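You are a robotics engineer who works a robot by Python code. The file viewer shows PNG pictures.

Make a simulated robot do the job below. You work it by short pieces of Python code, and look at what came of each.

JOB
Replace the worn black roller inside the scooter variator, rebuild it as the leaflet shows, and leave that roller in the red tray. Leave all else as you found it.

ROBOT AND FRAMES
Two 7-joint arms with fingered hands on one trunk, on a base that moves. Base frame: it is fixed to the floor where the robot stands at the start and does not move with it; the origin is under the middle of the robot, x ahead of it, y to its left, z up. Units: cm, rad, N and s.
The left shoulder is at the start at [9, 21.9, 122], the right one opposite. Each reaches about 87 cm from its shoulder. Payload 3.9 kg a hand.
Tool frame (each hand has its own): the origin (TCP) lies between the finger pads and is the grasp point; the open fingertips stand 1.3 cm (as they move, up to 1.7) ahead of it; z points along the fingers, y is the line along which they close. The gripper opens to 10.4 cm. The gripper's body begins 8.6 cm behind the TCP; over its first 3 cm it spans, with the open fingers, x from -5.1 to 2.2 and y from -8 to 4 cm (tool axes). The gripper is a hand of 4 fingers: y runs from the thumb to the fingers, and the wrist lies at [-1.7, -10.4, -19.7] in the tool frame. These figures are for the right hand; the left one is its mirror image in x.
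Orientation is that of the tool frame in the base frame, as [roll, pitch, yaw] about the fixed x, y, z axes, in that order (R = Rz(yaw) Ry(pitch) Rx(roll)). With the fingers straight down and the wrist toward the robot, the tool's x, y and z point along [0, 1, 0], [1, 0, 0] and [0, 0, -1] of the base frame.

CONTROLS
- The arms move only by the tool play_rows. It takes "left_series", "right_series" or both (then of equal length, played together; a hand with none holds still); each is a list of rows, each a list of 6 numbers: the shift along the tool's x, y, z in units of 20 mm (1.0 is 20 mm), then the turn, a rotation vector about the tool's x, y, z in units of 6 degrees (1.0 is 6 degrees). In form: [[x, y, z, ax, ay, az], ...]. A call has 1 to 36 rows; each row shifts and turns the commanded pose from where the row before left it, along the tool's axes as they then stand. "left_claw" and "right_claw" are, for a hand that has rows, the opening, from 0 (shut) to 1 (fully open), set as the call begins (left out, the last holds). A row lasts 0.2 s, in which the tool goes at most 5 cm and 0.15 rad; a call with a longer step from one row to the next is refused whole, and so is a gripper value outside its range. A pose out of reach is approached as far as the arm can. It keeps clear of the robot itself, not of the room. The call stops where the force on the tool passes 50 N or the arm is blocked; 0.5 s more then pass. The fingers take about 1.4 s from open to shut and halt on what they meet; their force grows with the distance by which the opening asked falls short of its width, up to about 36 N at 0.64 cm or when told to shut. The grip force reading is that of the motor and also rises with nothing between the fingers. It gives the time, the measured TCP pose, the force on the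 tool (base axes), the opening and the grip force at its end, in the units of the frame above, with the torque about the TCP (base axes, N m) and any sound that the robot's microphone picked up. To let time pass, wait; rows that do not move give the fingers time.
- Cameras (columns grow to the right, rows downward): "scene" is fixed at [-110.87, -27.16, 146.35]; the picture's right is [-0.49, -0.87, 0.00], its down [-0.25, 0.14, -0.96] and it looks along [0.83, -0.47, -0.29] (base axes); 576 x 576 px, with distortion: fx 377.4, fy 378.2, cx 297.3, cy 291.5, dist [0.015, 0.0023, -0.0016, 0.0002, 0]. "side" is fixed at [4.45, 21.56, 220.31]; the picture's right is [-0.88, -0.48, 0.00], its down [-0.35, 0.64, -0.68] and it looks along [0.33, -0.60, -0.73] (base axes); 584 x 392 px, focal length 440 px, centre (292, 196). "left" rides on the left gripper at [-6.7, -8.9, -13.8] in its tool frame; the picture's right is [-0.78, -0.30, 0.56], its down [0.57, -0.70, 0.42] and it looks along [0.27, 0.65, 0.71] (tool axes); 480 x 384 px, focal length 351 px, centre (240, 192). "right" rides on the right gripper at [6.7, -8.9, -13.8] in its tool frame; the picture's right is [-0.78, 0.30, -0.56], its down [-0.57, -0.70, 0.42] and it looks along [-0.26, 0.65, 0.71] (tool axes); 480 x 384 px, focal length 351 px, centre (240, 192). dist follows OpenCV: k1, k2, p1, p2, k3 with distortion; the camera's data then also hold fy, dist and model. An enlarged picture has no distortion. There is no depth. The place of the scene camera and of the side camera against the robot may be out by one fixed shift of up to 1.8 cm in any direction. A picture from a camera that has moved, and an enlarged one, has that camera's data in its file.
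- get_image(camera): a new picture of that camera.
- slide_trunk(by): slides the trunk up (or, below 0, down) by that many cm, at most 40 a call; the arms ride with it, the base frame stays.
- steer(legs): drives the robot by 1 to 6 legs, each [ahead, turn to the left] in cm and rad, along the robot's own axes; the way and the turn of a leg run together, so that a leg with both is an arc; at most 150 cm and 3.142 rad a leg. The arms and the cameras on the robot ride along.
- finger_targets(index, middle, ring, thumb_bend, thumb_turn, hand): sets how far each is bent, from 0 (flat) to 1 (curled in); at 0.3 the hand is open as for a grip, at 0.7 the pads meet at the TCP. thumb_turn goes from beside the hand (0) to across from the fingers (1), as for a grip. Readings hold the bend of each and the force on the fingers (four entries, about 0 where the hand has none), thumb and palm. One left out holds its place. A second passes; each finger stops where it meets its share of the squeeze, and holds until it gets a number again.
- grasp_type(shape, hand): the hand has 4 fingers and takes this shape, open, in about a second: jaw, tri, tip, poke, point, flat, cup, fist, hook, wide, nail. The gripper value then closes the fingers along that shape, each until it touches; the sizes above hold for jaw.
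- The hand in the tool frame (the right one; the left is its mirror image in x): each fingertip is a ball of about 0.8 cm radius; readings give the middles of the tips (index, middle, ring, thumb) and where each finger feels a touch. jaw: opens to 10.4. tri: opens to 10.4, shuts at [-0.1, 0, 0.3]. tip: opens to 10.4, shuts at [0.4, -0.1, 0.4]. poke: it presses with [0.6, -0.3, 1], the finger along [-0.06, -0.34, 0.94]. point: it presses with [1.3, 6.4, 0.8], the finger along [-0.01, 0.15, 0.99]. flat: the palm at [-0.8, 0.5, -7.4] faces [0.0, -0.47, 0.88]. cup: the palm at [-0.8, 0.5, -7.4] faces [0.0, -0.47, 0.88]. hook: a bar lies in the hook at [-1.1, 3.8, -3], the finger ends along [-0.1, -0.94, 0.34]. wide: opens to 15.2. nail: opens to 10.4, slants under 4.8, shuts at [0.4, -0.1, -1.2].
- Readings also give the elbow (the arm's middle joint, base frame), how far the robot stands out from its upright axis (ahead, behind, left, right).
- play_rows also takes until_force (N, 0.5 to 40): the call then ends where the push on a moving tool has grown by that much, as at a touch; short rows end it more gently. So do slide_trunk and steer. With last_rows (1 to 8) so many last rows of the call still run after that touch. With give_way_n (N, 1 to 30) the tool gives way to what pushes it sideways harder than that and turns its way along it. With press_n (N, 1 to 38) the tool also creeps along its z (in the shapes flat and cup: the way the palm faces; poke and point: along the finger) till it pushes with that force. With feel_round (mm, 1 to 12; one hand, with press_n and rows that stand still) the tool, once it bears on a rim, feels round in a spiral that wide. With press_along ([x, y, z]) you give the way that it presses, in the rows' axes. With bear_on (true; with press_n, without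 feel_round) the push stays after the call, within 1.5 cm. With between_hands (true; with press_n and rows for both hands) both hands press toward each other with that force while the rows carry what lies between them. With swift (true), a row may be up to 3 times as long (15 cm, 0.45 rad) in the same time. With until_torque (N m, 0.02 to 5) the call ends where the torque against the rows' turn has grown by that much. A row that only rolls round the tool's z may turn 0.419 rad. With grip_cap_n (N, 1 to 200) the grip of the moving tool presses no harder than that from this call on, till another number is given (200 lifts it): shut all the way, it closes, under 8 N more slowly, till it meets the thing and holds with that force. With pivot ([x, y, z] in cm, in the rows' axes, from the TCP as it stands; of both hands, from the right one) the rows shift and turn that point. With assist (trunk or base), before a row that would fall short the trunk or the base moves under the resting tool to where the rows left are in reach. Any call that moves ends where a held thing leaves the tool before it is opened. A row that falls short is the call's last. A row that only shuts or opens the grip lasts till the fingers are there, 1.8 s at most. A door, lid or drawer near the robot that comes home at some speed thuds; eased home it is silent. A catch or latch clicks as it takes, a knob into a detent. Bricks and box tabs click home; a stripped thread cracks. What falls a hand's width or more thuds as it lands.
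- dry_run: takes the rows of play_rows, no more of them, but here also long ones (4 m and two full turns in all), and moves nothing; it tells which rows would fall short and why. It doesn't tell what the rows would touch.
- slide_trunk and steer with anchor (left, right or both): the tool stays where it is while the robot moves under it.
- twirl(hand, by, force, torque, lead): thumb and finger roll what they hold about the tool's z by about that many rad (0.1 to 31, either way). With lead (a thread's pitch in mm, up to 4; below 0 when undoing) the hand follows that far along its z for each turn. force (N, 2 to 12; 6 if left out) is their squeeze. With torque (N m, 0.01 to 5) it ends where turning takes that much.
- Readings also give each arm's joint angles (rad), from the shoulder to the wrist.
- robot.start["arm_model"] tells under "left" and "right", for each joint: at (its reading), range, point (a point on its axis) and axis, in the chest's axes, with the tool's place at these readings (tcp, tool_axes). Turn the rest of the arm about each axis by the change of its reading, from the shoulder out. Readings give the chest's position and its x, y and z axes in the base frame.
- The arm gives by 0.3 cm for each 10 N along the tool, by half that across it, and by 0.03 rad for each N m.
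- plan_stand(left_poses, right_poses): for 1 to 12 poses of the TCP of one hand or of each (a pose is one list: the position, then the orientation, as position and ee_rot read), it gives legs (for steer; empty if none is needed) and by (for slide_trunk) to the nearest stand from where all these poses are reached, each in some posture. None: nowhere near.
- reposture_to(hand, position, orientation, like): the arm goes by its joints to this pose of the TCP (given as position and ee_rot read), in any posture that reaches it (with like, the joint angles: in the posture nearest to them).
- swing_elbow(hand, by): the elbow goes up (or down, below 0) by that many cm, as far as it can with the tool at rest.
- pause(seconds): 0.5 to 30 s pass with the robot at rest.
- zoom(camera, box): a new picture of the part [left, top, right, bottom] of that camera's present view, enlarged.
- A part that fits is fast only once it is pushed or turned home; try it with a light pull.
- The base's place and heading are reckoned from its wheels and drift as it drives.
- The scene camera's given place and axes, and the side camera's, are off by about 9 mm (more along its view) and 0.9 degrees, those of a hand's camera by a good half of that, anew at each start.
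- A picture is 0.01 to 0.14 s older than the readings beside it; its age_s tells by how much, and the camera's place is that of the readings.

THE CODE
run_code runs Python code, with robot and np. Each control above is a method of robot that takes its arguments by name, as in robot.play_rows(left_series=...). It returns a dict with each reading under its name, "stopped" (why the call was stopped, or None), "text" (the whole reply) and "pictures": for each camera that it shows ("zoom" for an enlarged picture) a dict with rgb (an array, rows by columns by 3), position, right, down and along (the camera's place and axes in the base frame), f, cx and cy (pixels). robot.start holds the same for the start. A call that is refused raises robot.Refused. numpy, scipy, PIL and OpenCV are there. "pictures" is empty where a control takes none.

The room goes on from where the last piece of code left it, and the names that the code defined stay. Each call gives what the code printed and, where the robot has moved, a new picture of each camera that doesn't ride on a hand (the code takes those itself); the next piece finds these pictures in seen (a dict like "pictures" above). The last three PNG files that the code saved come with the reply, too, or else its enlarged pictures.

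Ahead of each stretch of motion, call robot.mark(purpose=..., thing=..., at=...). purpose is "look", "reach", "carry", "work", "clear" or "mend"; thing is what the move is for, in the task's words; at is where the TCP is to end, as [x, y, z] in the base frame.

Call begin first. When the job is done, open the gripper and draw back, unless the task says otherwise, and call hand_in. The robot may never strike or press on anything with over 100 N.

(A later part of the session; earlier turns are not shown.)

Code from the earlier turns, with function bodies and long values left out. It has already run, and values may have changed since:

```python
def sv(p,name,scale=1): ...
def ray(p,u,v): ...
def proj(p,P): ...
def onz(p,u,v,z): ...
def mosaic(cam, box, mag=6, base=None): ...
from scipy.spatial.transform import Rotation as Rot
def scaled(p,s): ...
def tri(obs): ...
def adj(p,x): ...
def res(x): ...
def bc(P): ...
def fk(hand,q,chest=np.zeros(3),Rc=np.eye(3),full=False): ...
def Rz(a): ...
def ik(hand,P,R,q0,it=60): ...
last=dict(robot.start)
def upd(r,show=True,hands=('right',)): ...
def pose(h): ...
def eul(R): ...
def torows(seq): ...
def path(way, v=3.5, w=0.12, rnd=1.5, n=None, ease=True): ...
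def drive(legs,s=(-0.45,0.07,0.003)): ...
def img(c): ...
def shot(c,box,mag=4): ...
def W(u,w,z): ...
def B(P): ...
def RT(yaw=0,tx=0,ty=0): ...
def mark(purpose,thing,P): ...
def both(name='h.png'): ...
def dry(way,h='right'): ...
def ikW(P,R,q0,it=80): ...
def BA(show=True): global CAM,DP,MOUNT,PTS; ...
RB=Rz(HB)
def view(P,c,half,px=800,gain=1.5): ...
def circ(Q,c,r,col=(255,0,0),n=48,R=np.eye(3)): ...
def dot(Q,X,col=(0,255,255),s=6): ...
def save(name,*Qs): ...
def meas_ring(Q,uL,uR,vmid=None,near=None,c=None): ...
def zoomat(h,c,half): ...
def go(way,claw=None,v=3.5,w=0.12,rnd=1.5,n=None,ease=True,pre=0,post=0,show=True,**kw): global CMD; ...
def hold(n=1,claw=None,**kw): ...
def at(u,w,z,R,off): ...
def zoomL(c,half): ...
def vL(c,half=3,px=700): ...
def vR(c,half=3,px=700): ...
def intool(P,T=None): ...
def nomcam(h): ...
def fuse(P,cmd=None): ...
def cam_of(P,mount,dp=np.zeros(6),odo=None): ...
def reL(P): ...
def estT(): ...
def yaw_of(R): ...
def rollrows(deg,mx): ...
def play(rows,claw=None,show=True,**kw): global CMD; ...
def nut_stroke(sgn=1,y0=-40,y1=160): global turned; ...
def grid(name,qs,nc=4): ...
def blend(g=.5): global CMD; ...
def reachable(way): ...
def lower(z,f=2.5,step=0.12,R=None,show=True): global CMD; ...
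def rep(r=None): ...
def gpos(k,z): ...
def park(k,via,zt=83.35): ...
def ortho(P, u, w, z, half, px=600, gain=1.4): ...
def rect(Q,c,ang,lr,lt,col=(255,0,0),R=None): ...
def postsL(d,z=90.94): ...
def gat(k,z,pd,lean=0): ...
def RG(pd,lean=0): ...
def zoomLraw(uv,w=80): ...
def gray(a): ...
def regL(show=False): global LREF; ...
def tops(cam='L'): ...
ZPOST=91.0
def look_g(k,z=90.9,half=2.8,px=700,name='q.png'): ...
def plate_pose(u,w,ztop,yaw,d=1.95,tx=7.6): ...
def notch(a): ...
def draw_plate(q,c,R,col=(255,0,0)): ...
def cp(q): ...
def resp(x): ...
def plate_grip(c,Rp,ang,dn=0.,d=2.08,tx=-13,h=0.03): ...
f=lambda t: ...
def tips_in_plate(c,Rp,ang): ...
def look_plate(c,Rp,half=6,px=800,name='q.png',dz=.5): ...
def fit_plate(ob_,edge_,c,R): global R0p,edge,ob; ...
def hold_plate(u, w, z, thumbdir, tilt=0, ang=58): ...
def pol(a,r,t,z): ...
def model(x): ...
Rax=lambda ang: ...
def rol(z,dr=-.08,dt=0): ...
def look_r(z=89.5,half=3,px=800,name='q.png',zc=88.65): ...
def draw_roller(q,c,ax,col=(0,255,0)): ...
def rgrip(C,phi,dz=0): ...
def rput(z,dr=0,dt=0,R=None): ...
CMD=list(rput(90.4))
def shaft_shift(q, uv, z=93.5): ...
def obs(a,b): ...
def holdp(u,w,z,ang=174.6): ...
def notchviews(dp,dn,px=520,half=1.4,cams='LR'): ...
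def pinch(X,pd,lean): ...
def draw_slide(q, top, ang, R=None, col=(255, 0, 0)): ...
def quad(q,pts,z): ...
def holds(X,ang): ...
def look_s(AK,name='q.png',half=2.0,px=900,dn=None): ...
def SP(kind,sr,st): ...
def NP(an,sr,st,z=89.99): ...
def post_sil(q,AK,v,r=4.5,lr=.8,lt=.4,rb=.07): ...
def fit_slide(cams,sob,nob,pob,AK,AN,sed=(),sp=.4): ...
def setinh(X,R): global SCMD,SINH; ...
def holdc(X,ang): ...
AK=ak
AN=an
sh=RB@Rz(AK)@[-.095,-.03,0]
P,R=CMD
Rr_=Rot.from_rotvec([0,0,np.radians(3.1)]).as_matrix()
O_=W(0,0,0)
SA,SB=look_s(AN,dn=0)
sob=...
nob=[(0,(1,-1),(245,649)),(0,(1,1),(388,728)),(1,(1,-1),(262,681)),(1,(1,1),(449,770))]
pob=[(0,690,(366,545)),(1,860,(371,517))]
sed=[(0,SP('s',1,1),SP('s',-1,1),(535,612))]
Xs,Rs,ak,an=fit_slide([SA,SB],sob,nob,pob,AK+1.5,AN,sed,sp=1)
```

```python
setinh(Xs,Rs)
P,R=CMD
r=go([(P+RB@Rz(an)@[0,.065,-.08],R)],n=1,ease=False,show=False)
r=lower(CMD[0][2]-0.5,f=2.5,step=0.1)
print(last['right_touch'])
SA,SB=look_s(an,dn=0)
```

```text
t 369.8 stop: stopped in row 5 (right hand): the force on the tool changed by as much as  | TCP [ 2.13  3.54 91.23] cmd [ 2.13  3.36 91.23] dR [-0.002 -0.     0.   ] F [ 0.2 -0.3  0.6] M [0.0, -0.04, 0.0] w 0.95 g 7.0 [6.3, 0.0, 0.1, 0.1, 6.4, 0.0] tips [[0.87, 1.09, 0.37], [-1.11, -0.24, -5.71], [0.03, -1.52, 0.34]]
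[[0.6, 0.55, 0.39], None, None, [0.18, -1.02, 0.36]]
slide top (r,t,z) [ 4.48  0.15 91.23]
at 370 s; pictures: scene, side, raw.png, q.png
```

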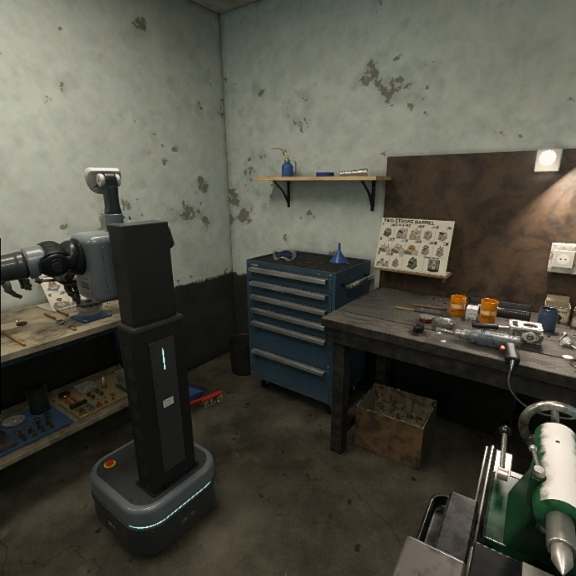

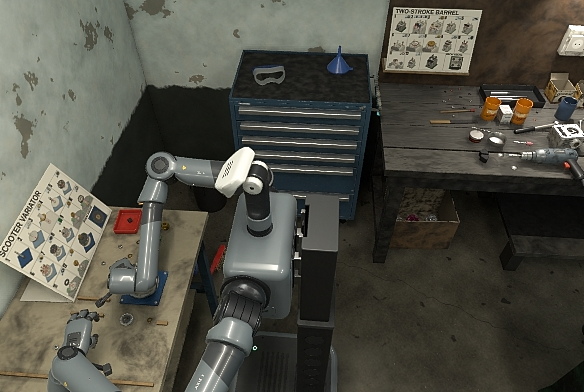

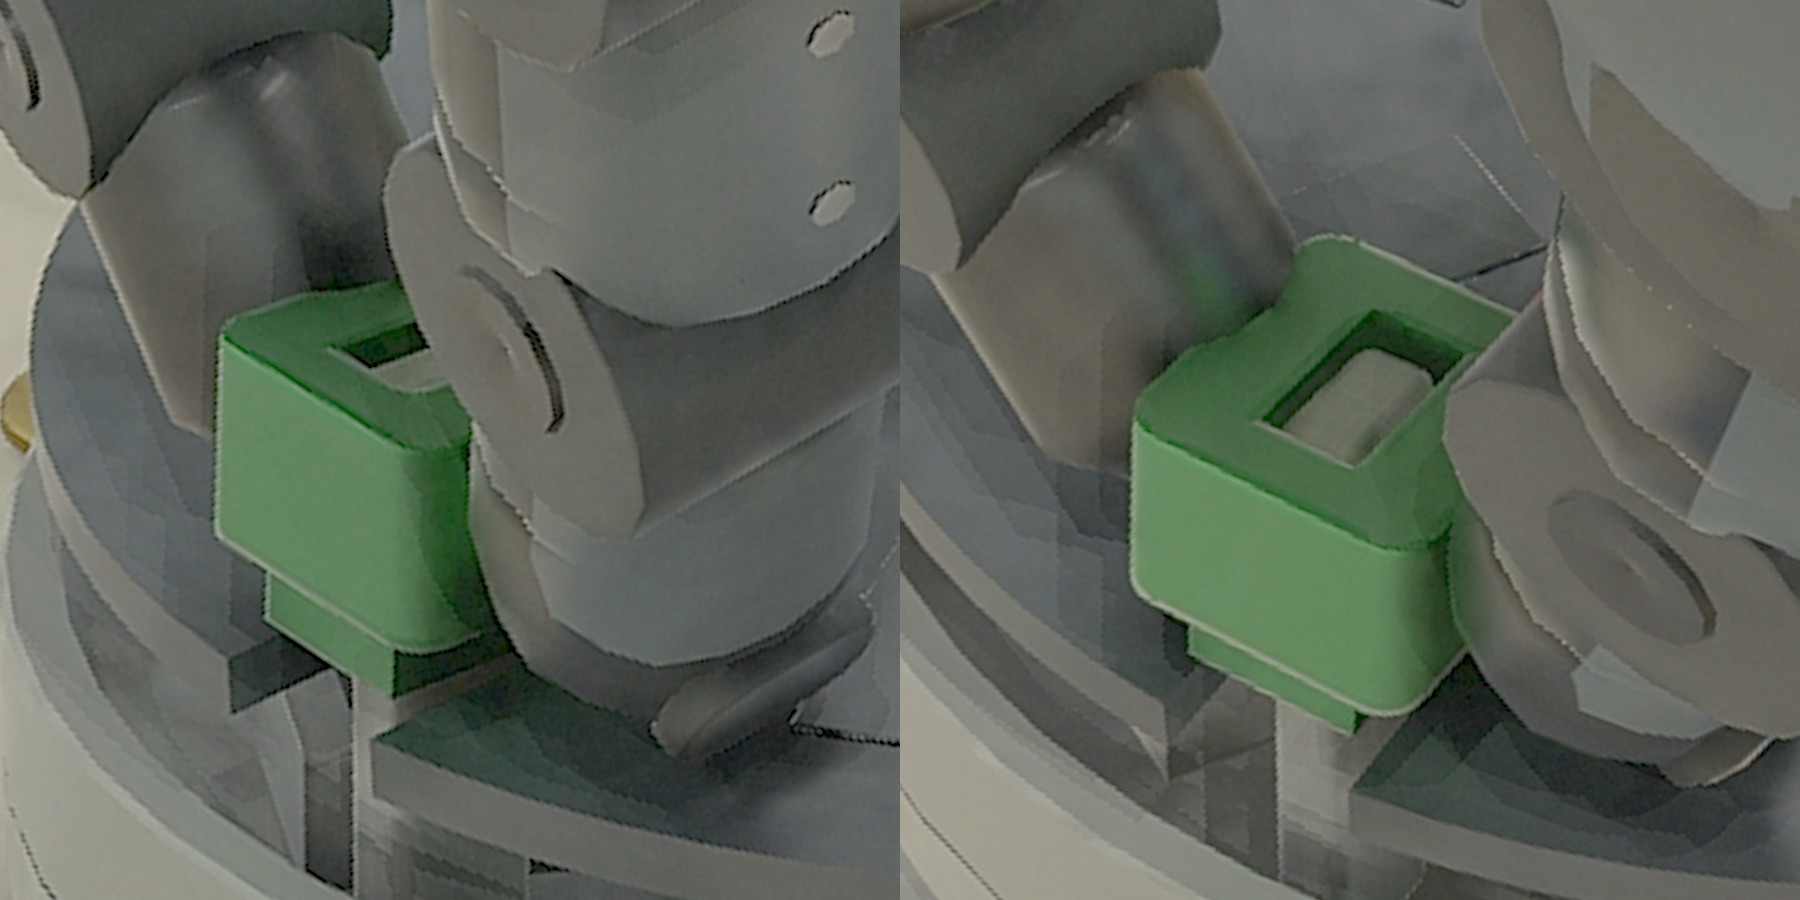

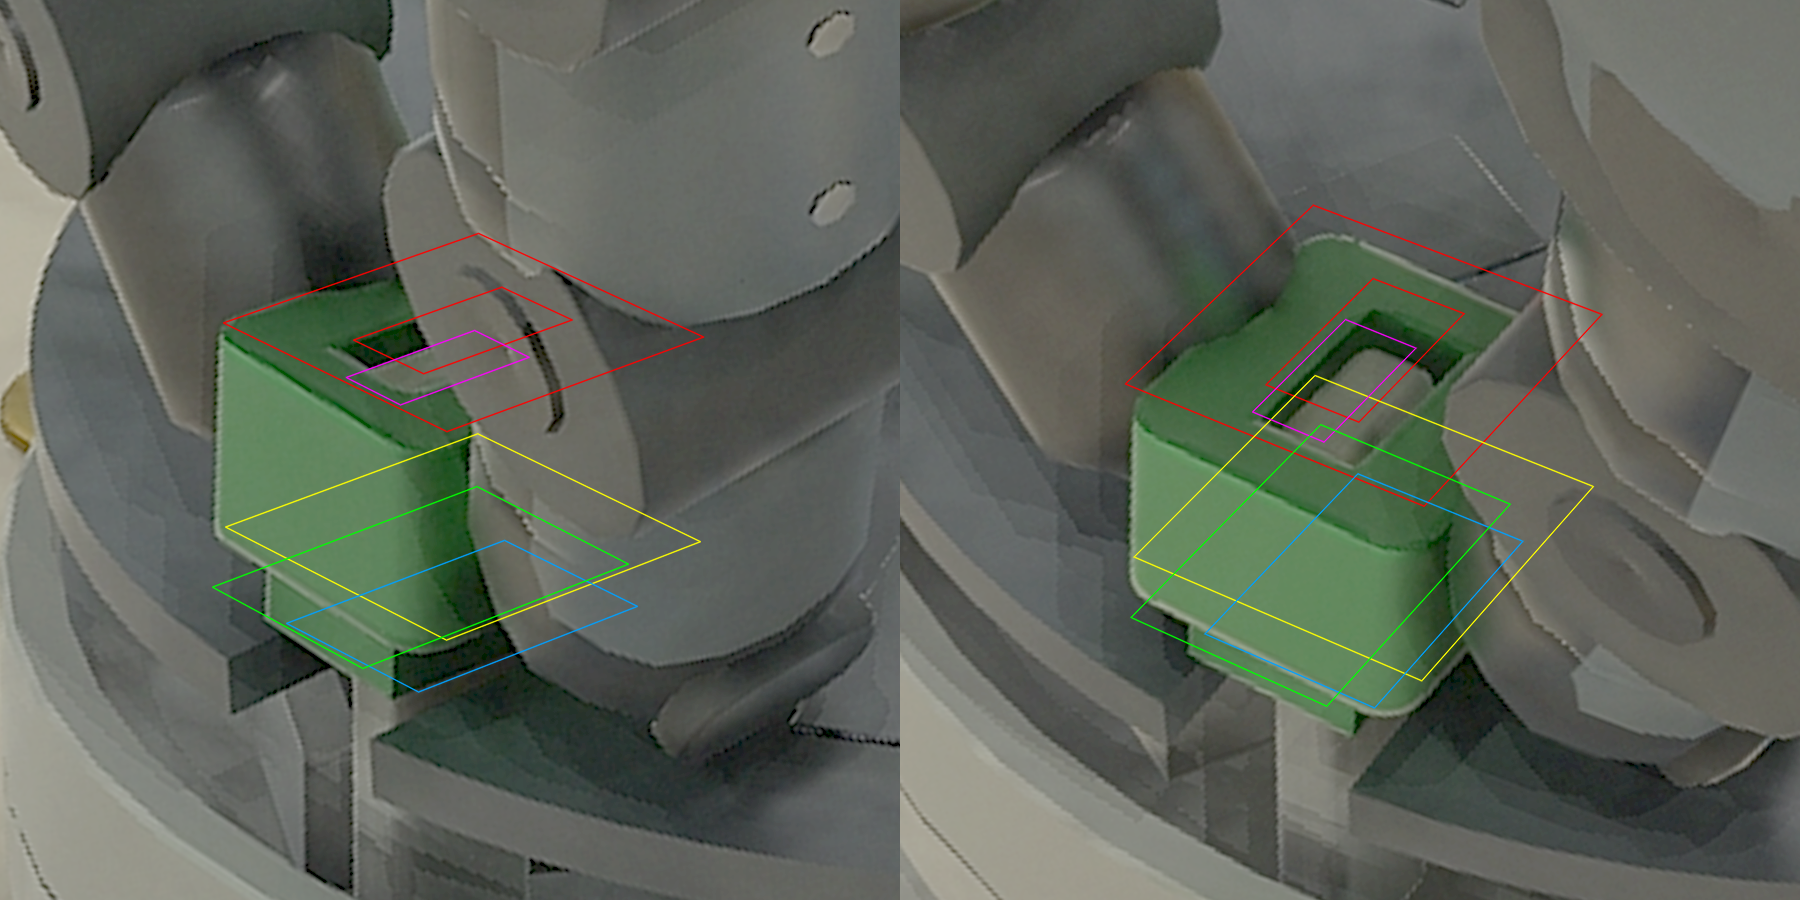

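```python
def NP(an,sr,st,z=None):
    r_=5.35 if sr>0 else 3.82
    return pol(an,r_,st*.51,89.99-PT*r_/5.35)
sob=[(0,('s',1,-1),(265,620)),(0,('s',1,1),(392,696)),(0,('h',1,-1),(329,346)),(0,('h',1,1),(406,392)),(1,('h',-1,-1),(474,309)),(1,('h',-1,1),(578,352)),(1,('h',1,1),(455,469)),(1,('h',1,-1),(352,422)),(1,('s',1,-1),(288,655)),(1,('s',1,1),(454,735))]
nob=[(0,(1,-1),(228,657)),(0,(1,1),(373,740)),(1,(1,-1),(265,697)),(1,(1,1),(452,788))]
pob=[(1,860,(378,526))]
sed=[(0,SP('s',1,1),SP('s',-1,1),(510,651))]
PT=0.3
Xs,Rs,ak,an=fit_slide([SA,SB],sob,nob,pob,57,57.4,sed,sp=1)
print('bottom vs notch',np.round(B(Xs-1.4*Rs[:,2])@Rz(an),3),[np.round(B(Xs+Rs@SP('s',i,j))@Rz(an),2).tolist() for i in(1,-1) for j in(1,-1)])
```

```text
res [ 0.5 -0.5 -1.   1.   0.6  0.  -0.5 -0.3 -0.5 -1.  -2.5  0.6  0.6  0.3  1.5 -0.9  1.5 -0.6 -0.2  1.5 -0.1  0.1  0.6 -0.5 -0.9  0.5  0.2 -0.3  0.1 -0.2  0.1]
cam [ 0.03  0.01  0.04  0.15 -0.09  0.07] post 57.28 notch 57.61
top [ 4.544  0.086 91.219] bottom [ 4.517  0.011 89.822] rot(deg; r,t,z) [-3.1  1.1 -1.3] sd [0.04  0.033 0.028 0.008 0.007 0.009]
bottom vs notch [ 4.517 -0.015 89.822] [[5.18, 0.41, 89.79], [5.15, -0.47, 89.83], [3.88, 0.44, 89.81], [3.86, -0.44, 89.86]]
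at 370 s; pictures: q.png
```

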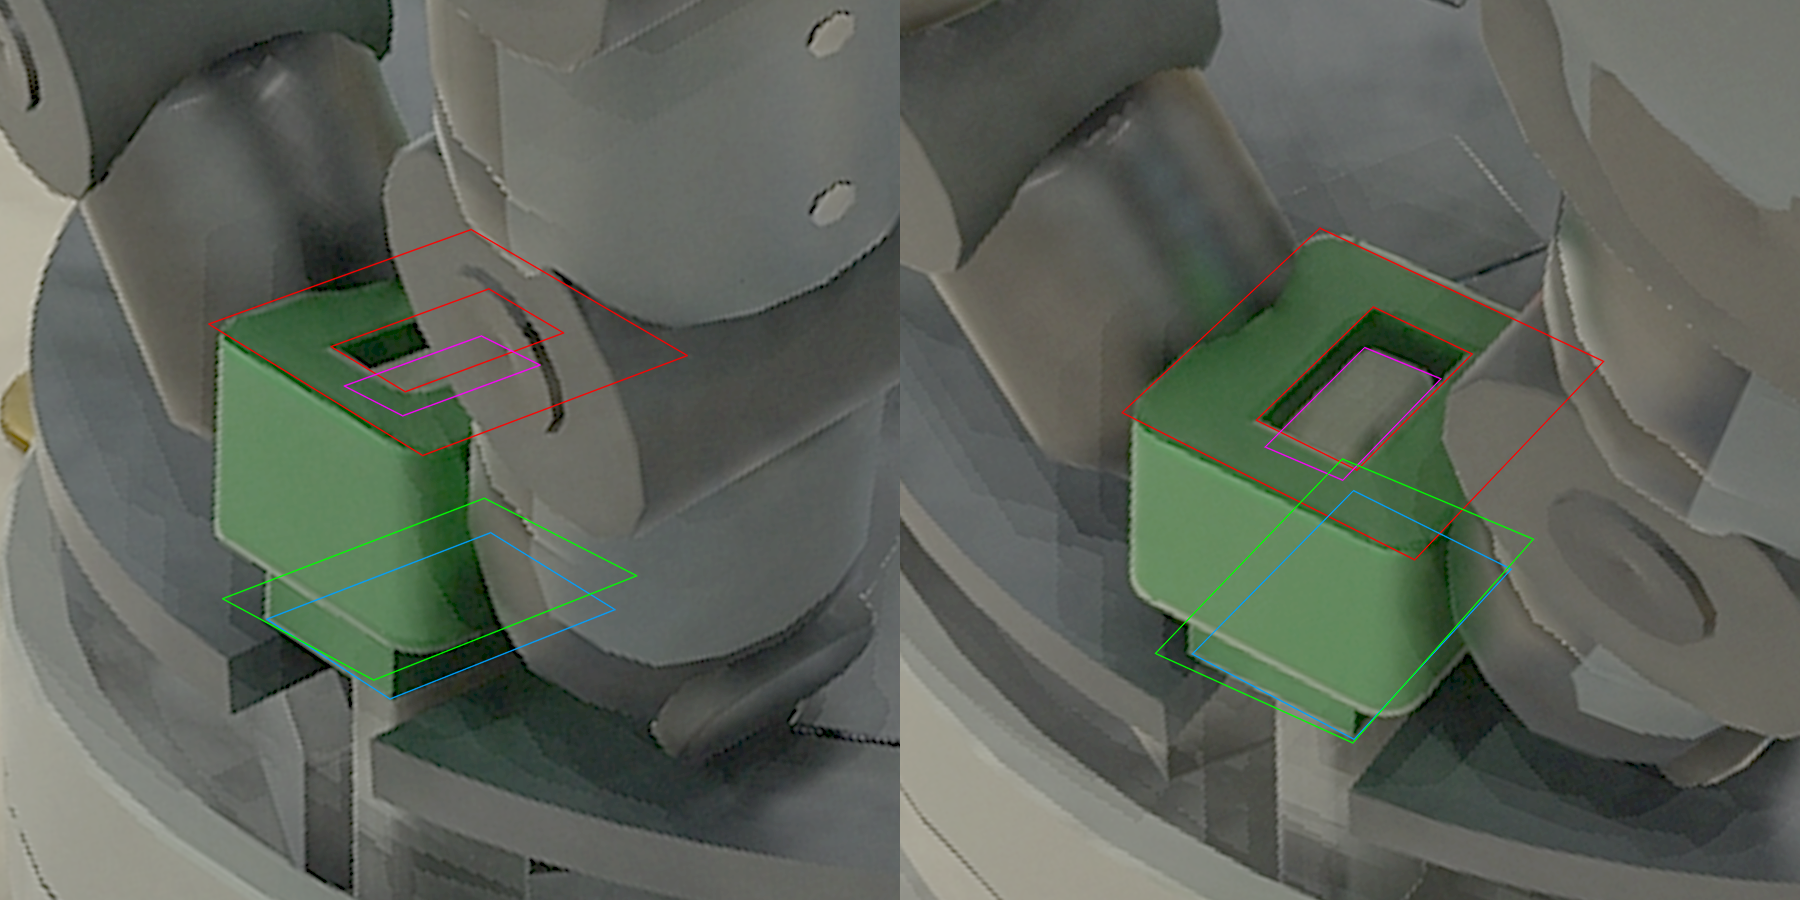

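```python
P,R=CMD
mark('clear','green slide',P+[0,0,6])
r=go([(P+[0,0,.36],R)],n=1,ease=False,post=1,show=False)
r=play([[0.]*6],claw=0.25,show=False)
SA,SB=look_s(an,dn=0)
```

```text
slide top (r,t,z) [ 4.38  0.03 91.65]
at 372 s; pictures: scene, side, raw.png, q.png
```

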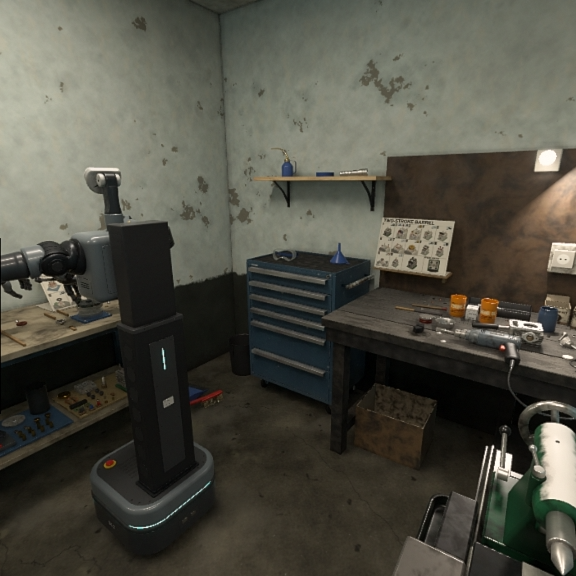

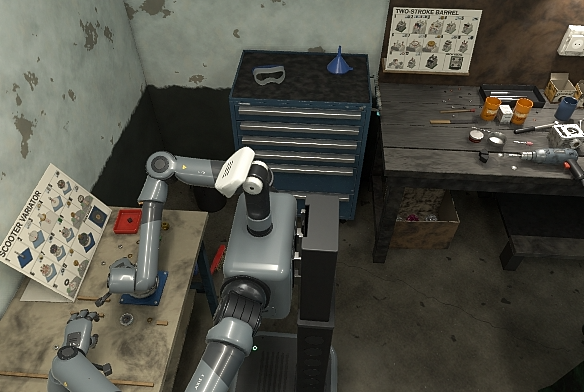

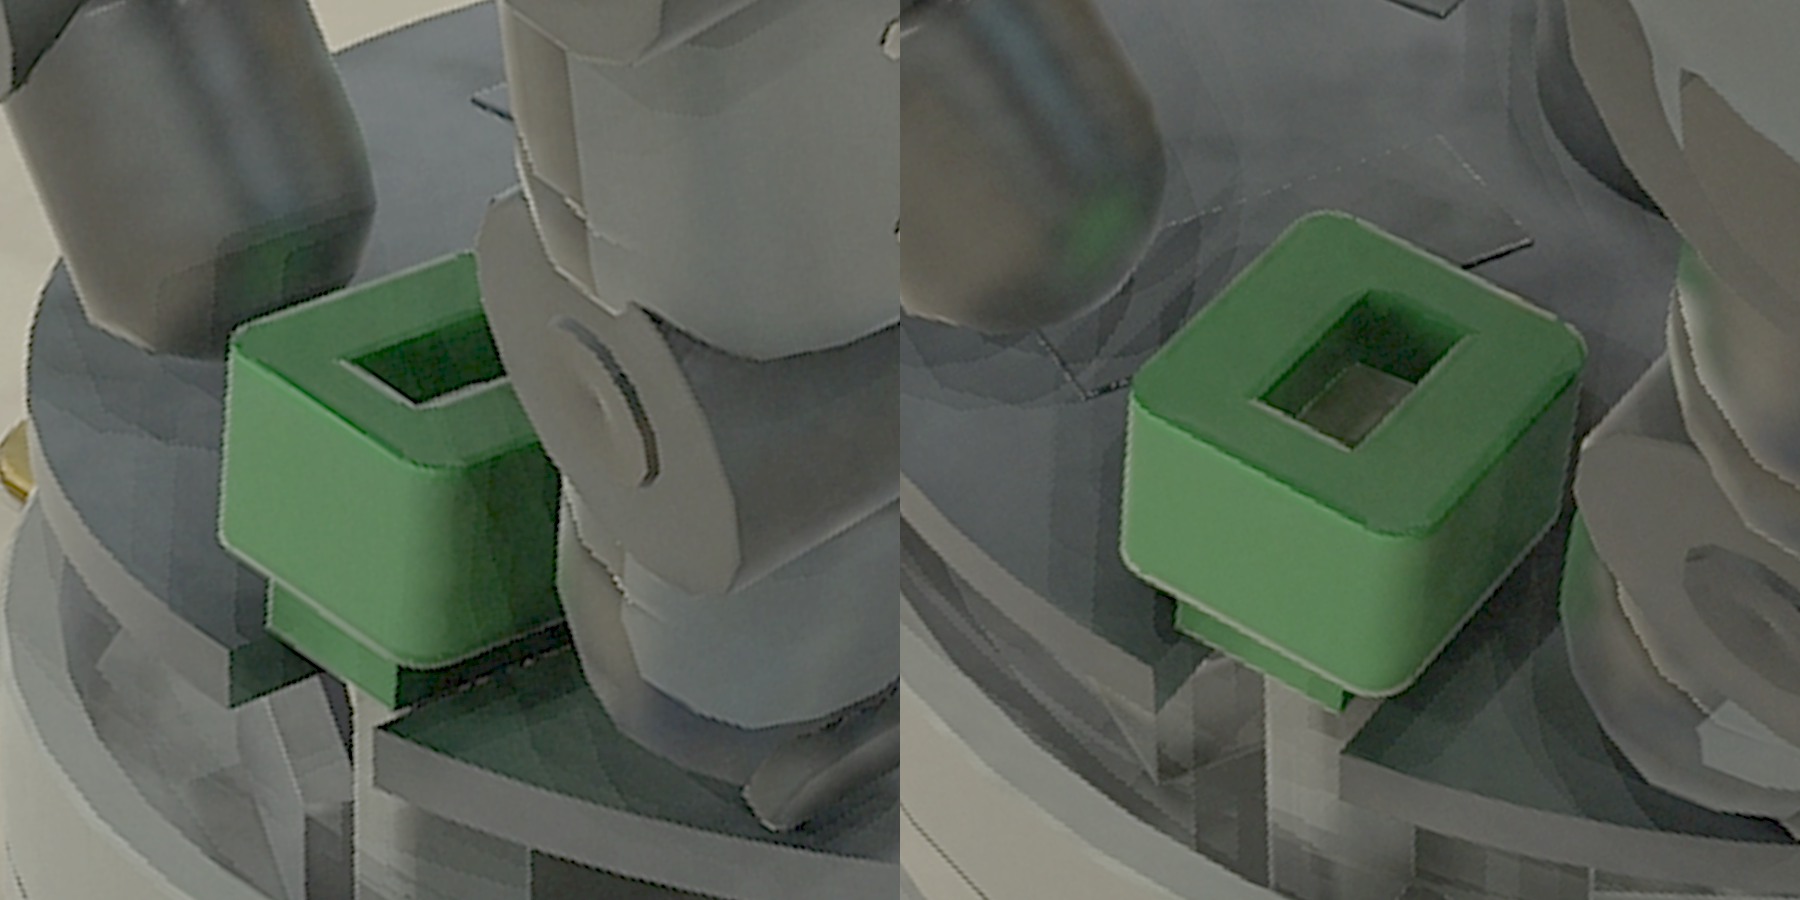

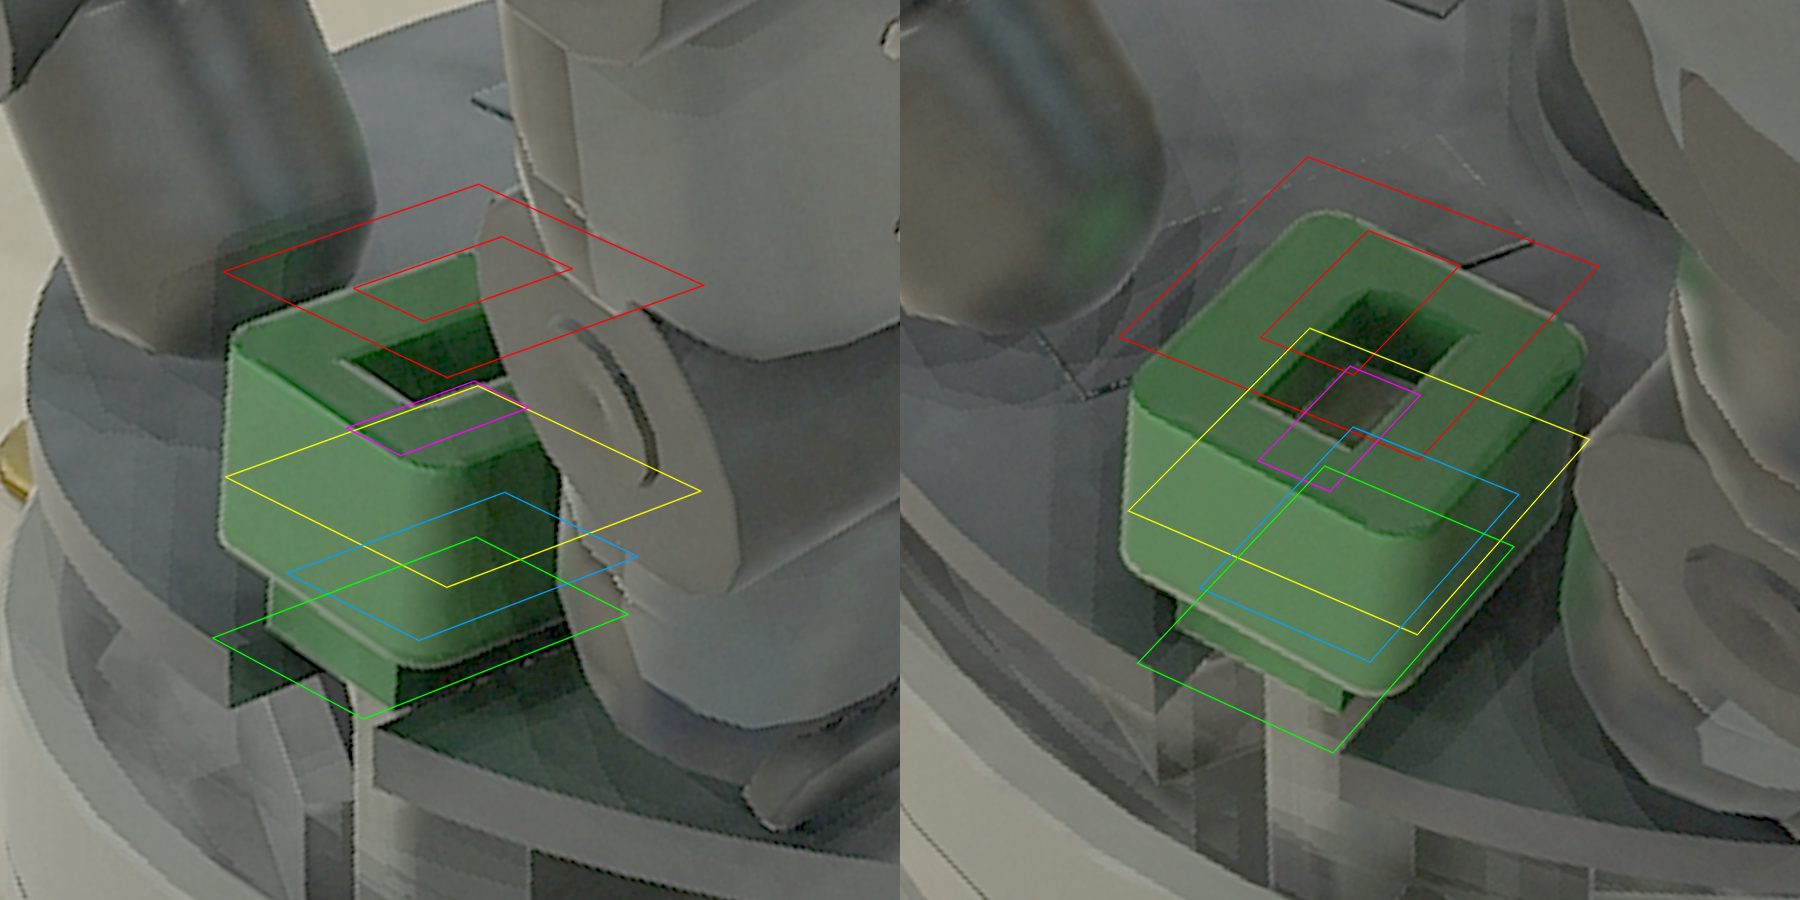

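```python
sob=[(0,('s',1,-1),(267,624)),(0,('s',1,1),(394,708)),(0,('h',1,-1),(340,358)),(0,('h',1,1),(417,408)),(1,('h',-1,-1),(470,289)),(1,('h',-1,1),(574,334)),(1,('h',1,1),(452,452)),(1,('h',1,-1),(351,401)),(1,('s',1,-1),(275,627)),(1,('s',1,1),(440,713))]
nob=[(0,(1,-1),(229,652)),(0,(1,1),(375,730)),(1,(1,-1),(254,670)),(1,(1,1),(441,756))]
pob=[(1,860,(367,516))]
sed=[(0,SP('s',1,1),SP('s',-1,1),(560,643))]
PT=0.0
Xs,Rs,ak,an=fit_slide([SA,SB],sob,nob,pob,57.2,57.6,sed,sp=1)
print('bottom vs notch',np.round(B(Xs-1.4*Rs[:,2])@Rz(an),3),[np.round(B(Xs+Rs@SP('s',i,j))@Rz(an),2).tolist() for i in(1,-1) for j in(1,-1)])
Pe,Re=estT();print([np.round(B(Pe+Re@last['right_fingertips'][i])@Rz(an),2).tolist() for i in(0,3)],last['right_fingertips'])
q=vL(pol(an+120,4.5,0,90.5),1.4,700);q['rgb']=(255*(q['rgb']/255.)**.7).astype(np.uint8)
rect(q,pol(ak+120,4.5,0,ZPOST),ak+120,.8,.4);rect(q,pol(an+120,4.585,0,89.99),an+120,1.53,1.02,(0,255,0));save('n.png',q)
```

```text
res [ 0.5 -0.1 -0.9  0.8  0.6 -0.3 -0.3 -0.6 -0.3 -1.4 -2.4  0.9  0.8  0.6  0.8 -0.5  1.3 -0.6 -0.2  1.2 -0.4 -0.2  0.3  0.2 -0.8 -0.3  0.7  0.2  0.4 -0.5 -0.1]
cam [ 0.04  0.01  0.05  0.06 -0.05 -0.03] post 57.28 notch 57.72
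top [ 4.478  0.089 91.392] bottom [ 4.452 -0.048 89.999] rot(deg; r,t,z) [-5.6  1.  -1. ] sd [0.04  0.033 0.028 0.008 0.006 0.009]
bottom vs notch [ 4.451 -0.082 89.999] [[5.11, 0.34, 89.94], [5.09, -0.54, 90.03], [3.81, 0.37, 89.97], [3.79, -0.5, 90.05]]
[[4.23, -2.26, 91.22], [4.62, 2.09, 91.14]] [[0.98, 2.02, 0.5], [-1.12, -0.29, -4.57], [-3.03, -0.73, -5.42], [-0.01, -2.23, 0.27]]
at 372 s; pictures: q.png, n.png
```

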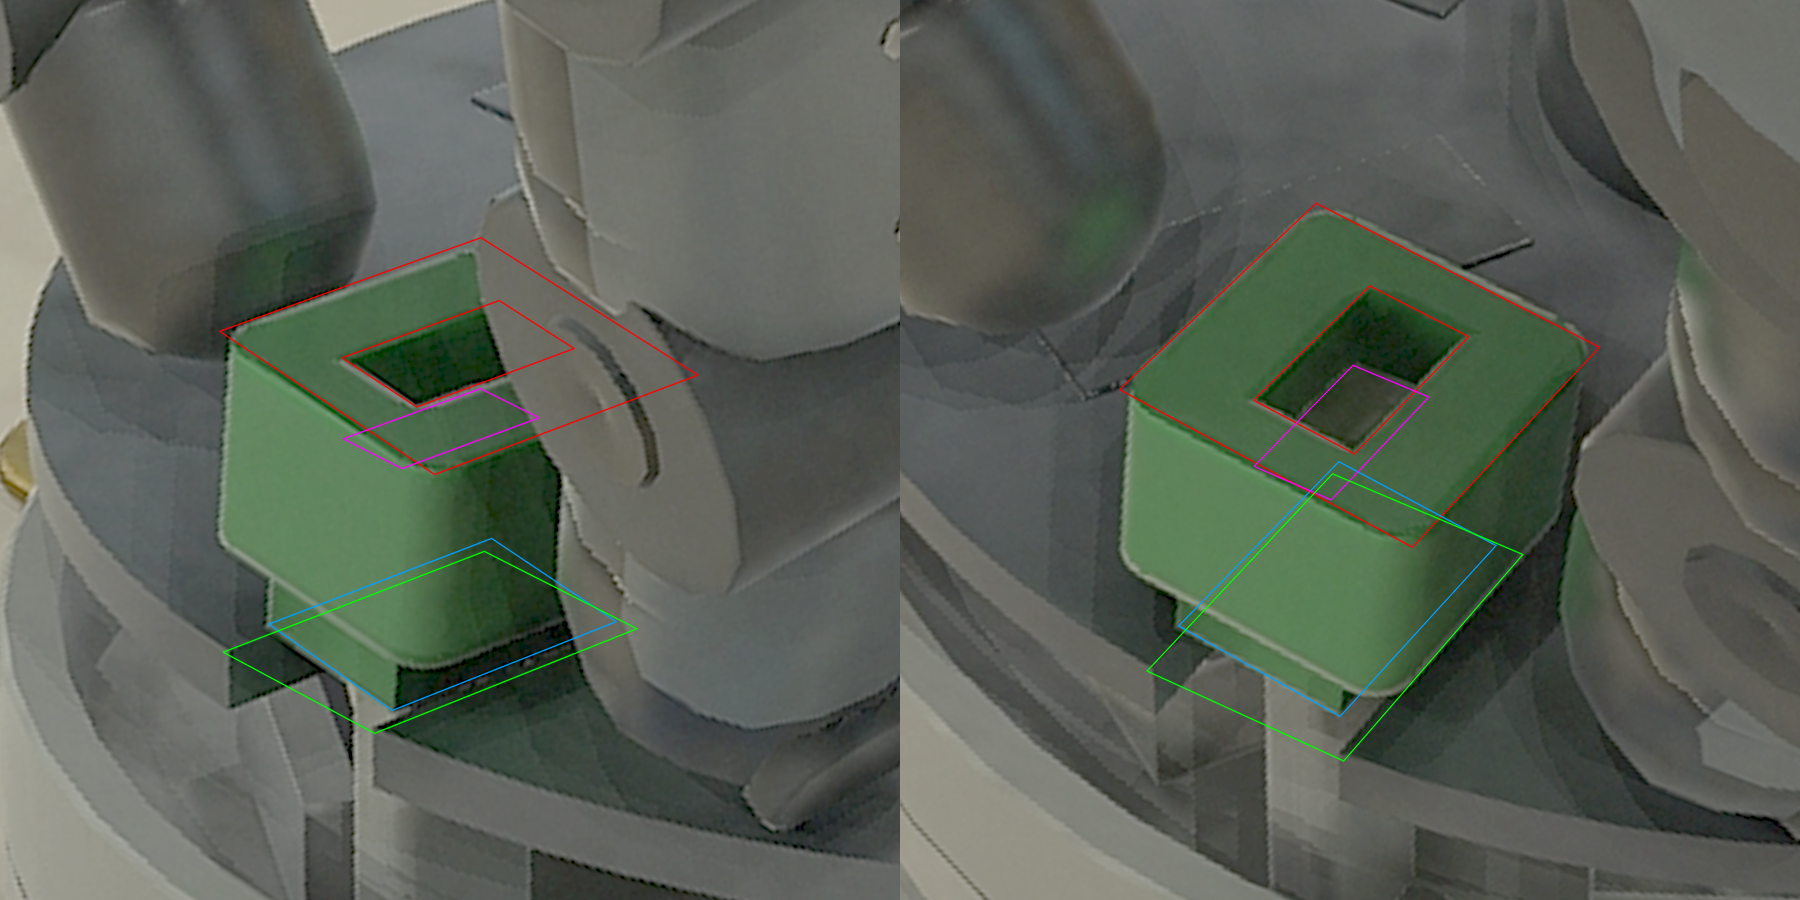

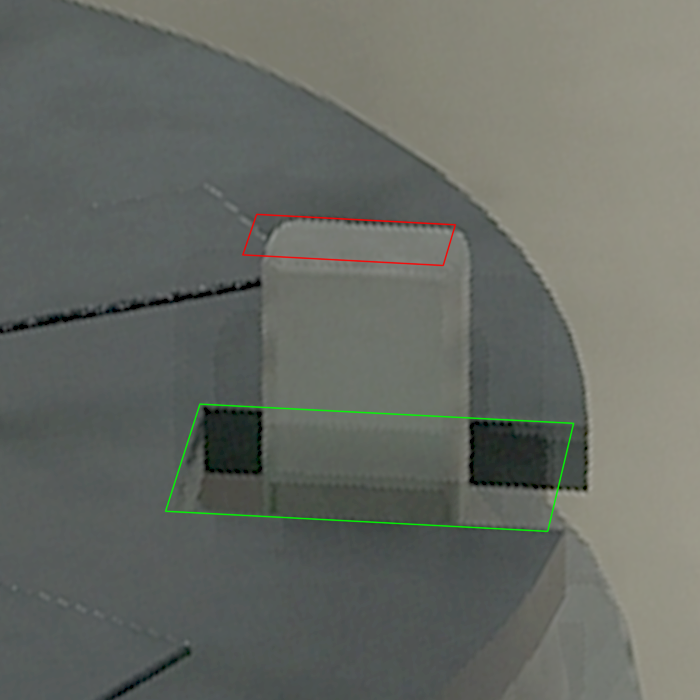

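```python
P,R=CMD;AN=an
mark('mend','green slide',P+[0,0,-.3])
sh=RB@Rz(AN)@[.05,.08,0]
r=go([(P+sh,R)],n=1,ease=False,post=3,claw=0,grip_cap_n=6)
print(last['right_touch'])
SA,SB=look_s(AN,dn=0)
```

```text
t 373.7 stop: - | TCP [ 2.16  3.39 91.65] cmd [ 2.09  3.44 91.59] dR [-0.002 -0.     0.001] F [ 0.5 -0.5 -0.9] M [0.02, 0.0, 0.0] w 0.91 g 5.9 [6.2, 0.1, 0.1, 0.1, 6.0, 0.0] tips [[0.82, 1.09, 0.41], [-1.1, -0.38, -5.36], [-0.15, -1.46, 0.21]]
[[0.61, 0.57, 0.34], None, None, [0.1, -0.94, 0.26]]
slide top (r,t,z) [ 4.38  0.02 91.65]
at 374 s; pictures: scene, side, raw.png, q.png
```

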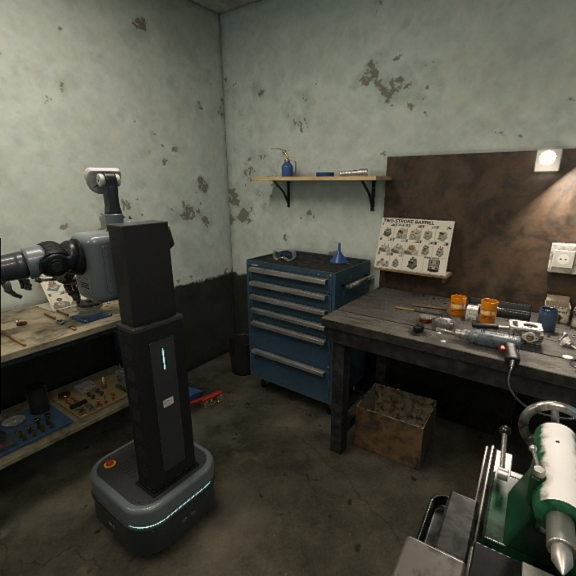

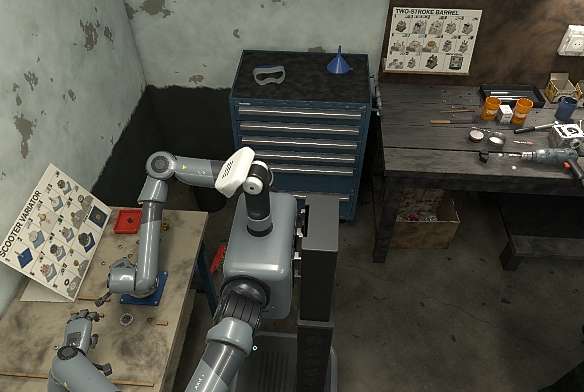

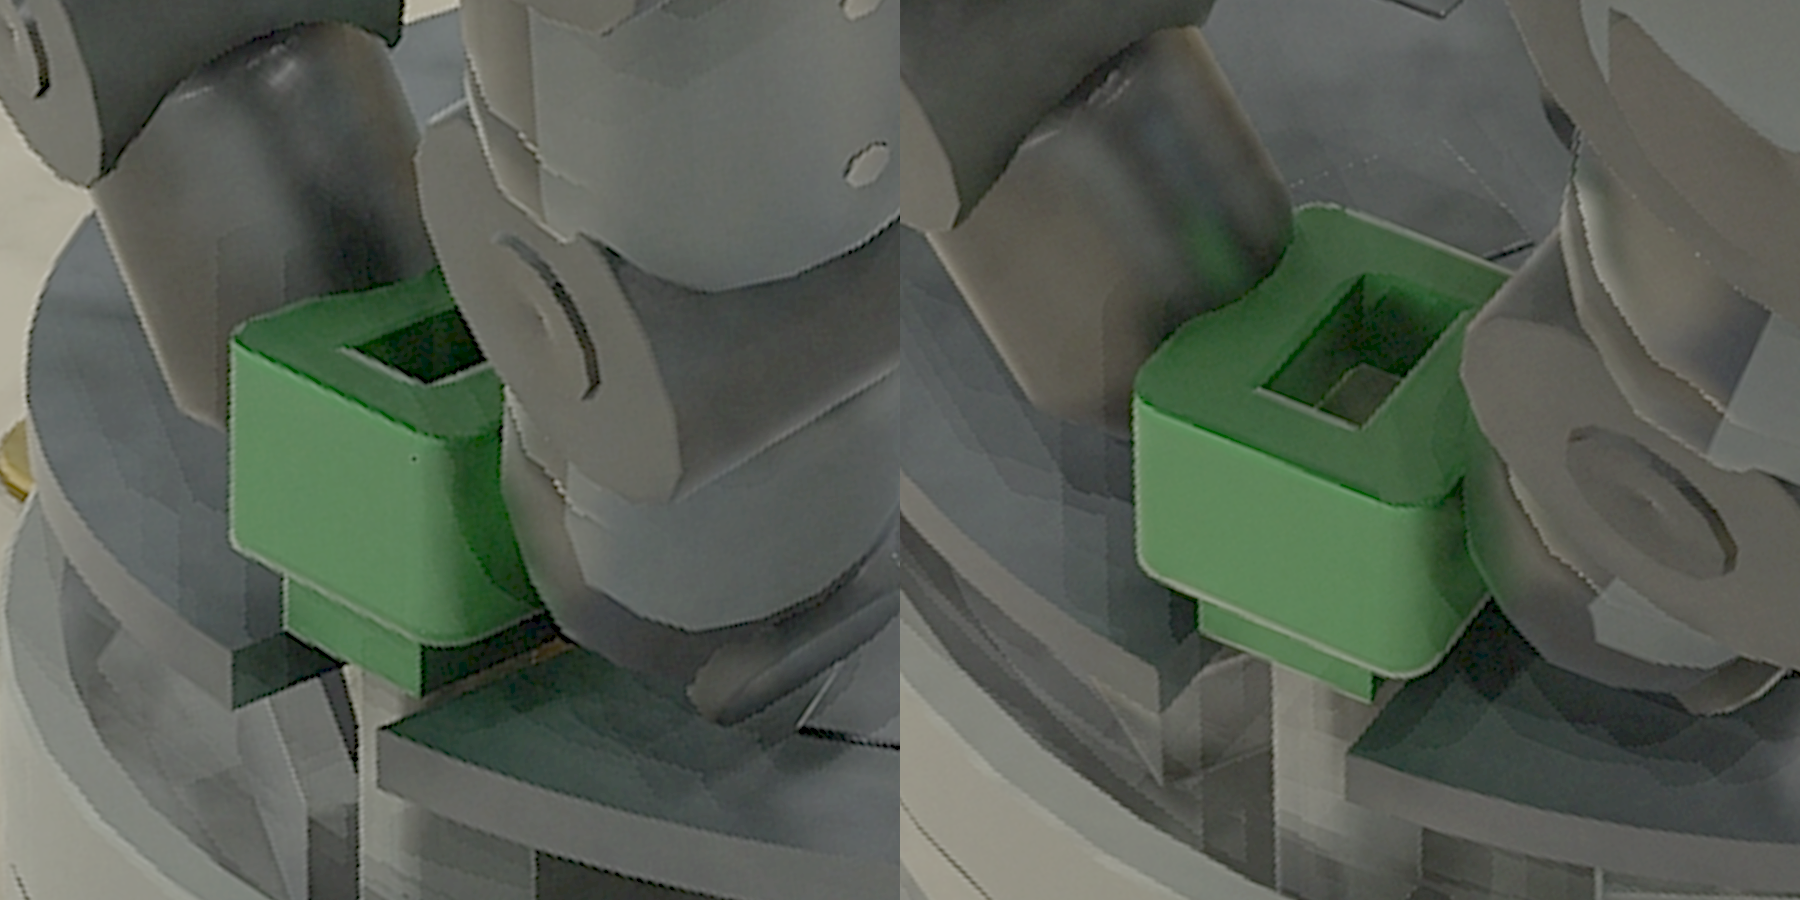

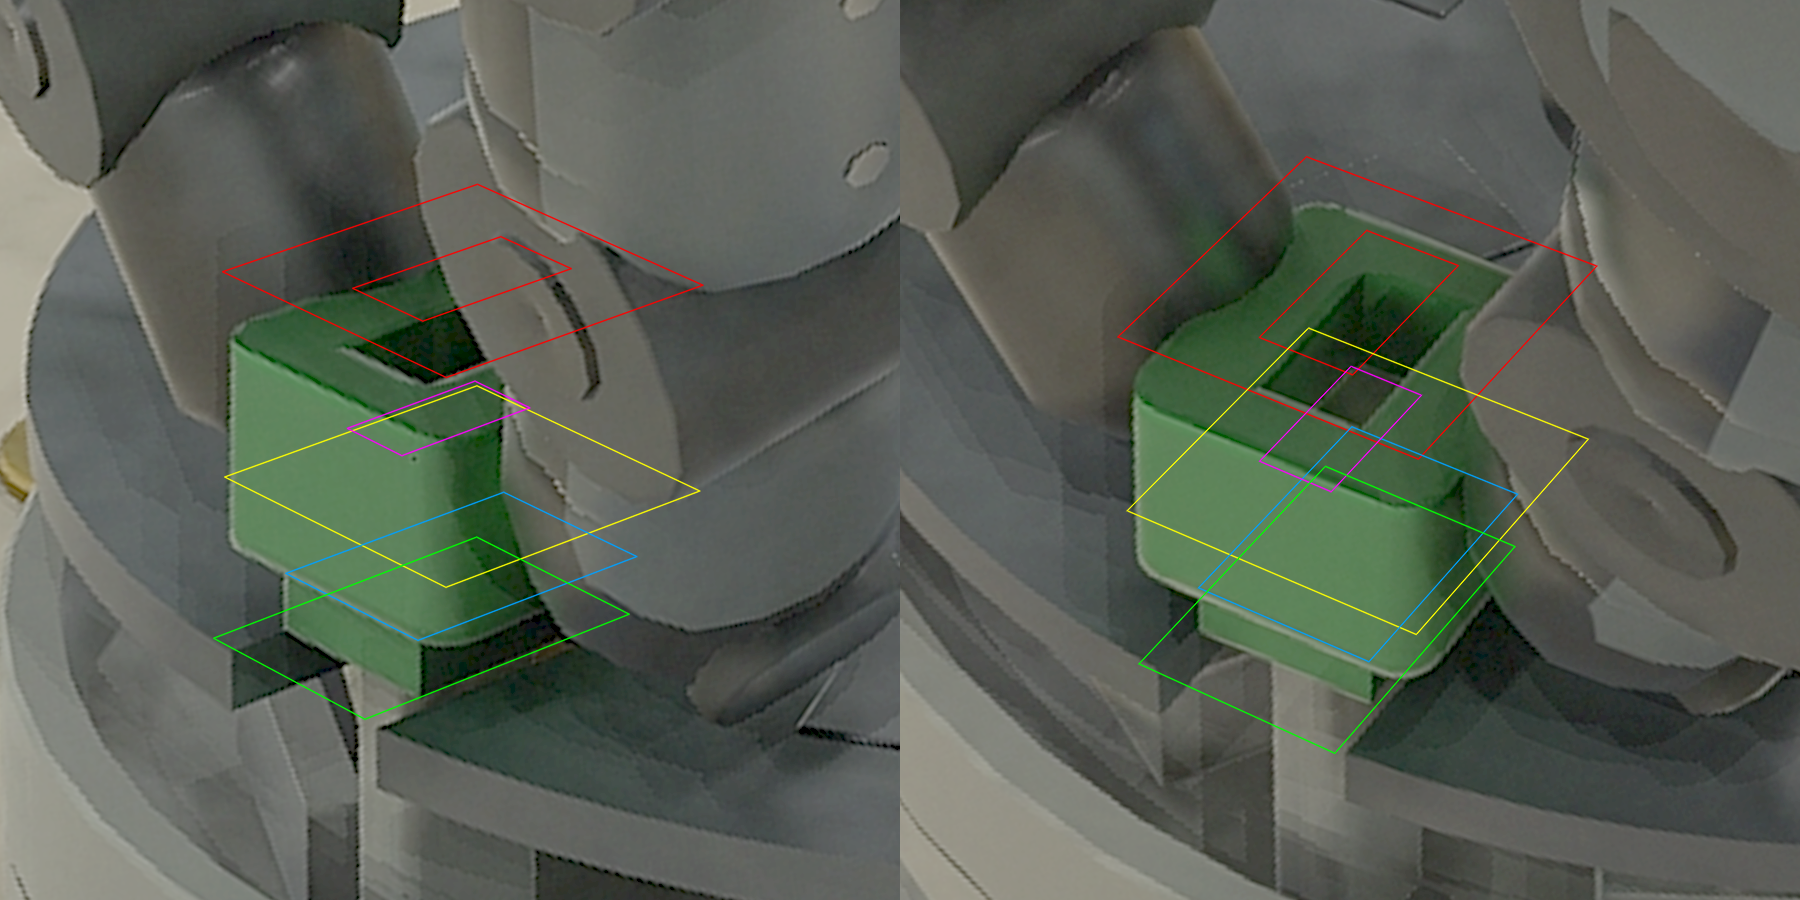

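```python
sob=[(0,('s',1,-1),(285,630)),(0,('s',1,1),(419,697)),(0,('h',1,-1),(342,348)),(0,('h',1,1),(424,387)),(1,('h',-1,-1),(463,273)),(1,('h',-1,1),(571,309)),(1,('h',1,1),(462,429)),(1,('h',1,-1),(354,388)),(1,('s',1,-1),(299,634)),(1,('s',1,1),(471,703))]
nob=[(0,(1,-1),(231,653)),(0,(1,1),(378,730)),(1,(1,-1),(259,669)),(1,(1,1),(448,755))]
pob=[(1,860,(375,523))]
sed=[(0,SP('s',1,1),SP('s',-1,1),(550,642))]
Xs,Rs,ak,an=fit_slide([SA,SB],sob,nob,pob,57.5,57.7,sed,sp=1)
print('bottom vs notch',np.round(B(Xs-1.4*Rs[:,2])@Rz(an),3),[np.round(B(Xs+Rs@SP('s',i,j))@Rz(an),2).tolist() for i in(1,-1) for j in(1,-1)])
```

```text
res [-0.1  0.  -0.6  0.6  0.8 -0.1 -0.1 -0.5  0.1 -0.8 -1.9  0.6 -0.2  0.3  1.  -0.2  1.2 -0.7  0.1  0.9 -0.2 -0.3  0.3  0.3 -0.8 -0.3  0.5  0.2  0.3 -0.4  0.2]
cam [ 0.04  0.01  0.05  0.08 -0.06 -0.06] post 57.69 notch 57.92
top [ 4.448  0.03  91.446] bottom [ 4.439  0.014 90.046] rot(deg; r,t,z) [-0.6  0.4  1.6] sd [0.04  0.033 0.028 0.008 0.007 0.009]
bottom vs notch [ 4.439 -0.004 90.046] [[5.08, 0.45, 90.04], [5.1, -0.43, 90.05], [3.78, 0.42, 90.05], [3.8, -0.46, 90.06]]
at 374 s; pictures: q.png
```

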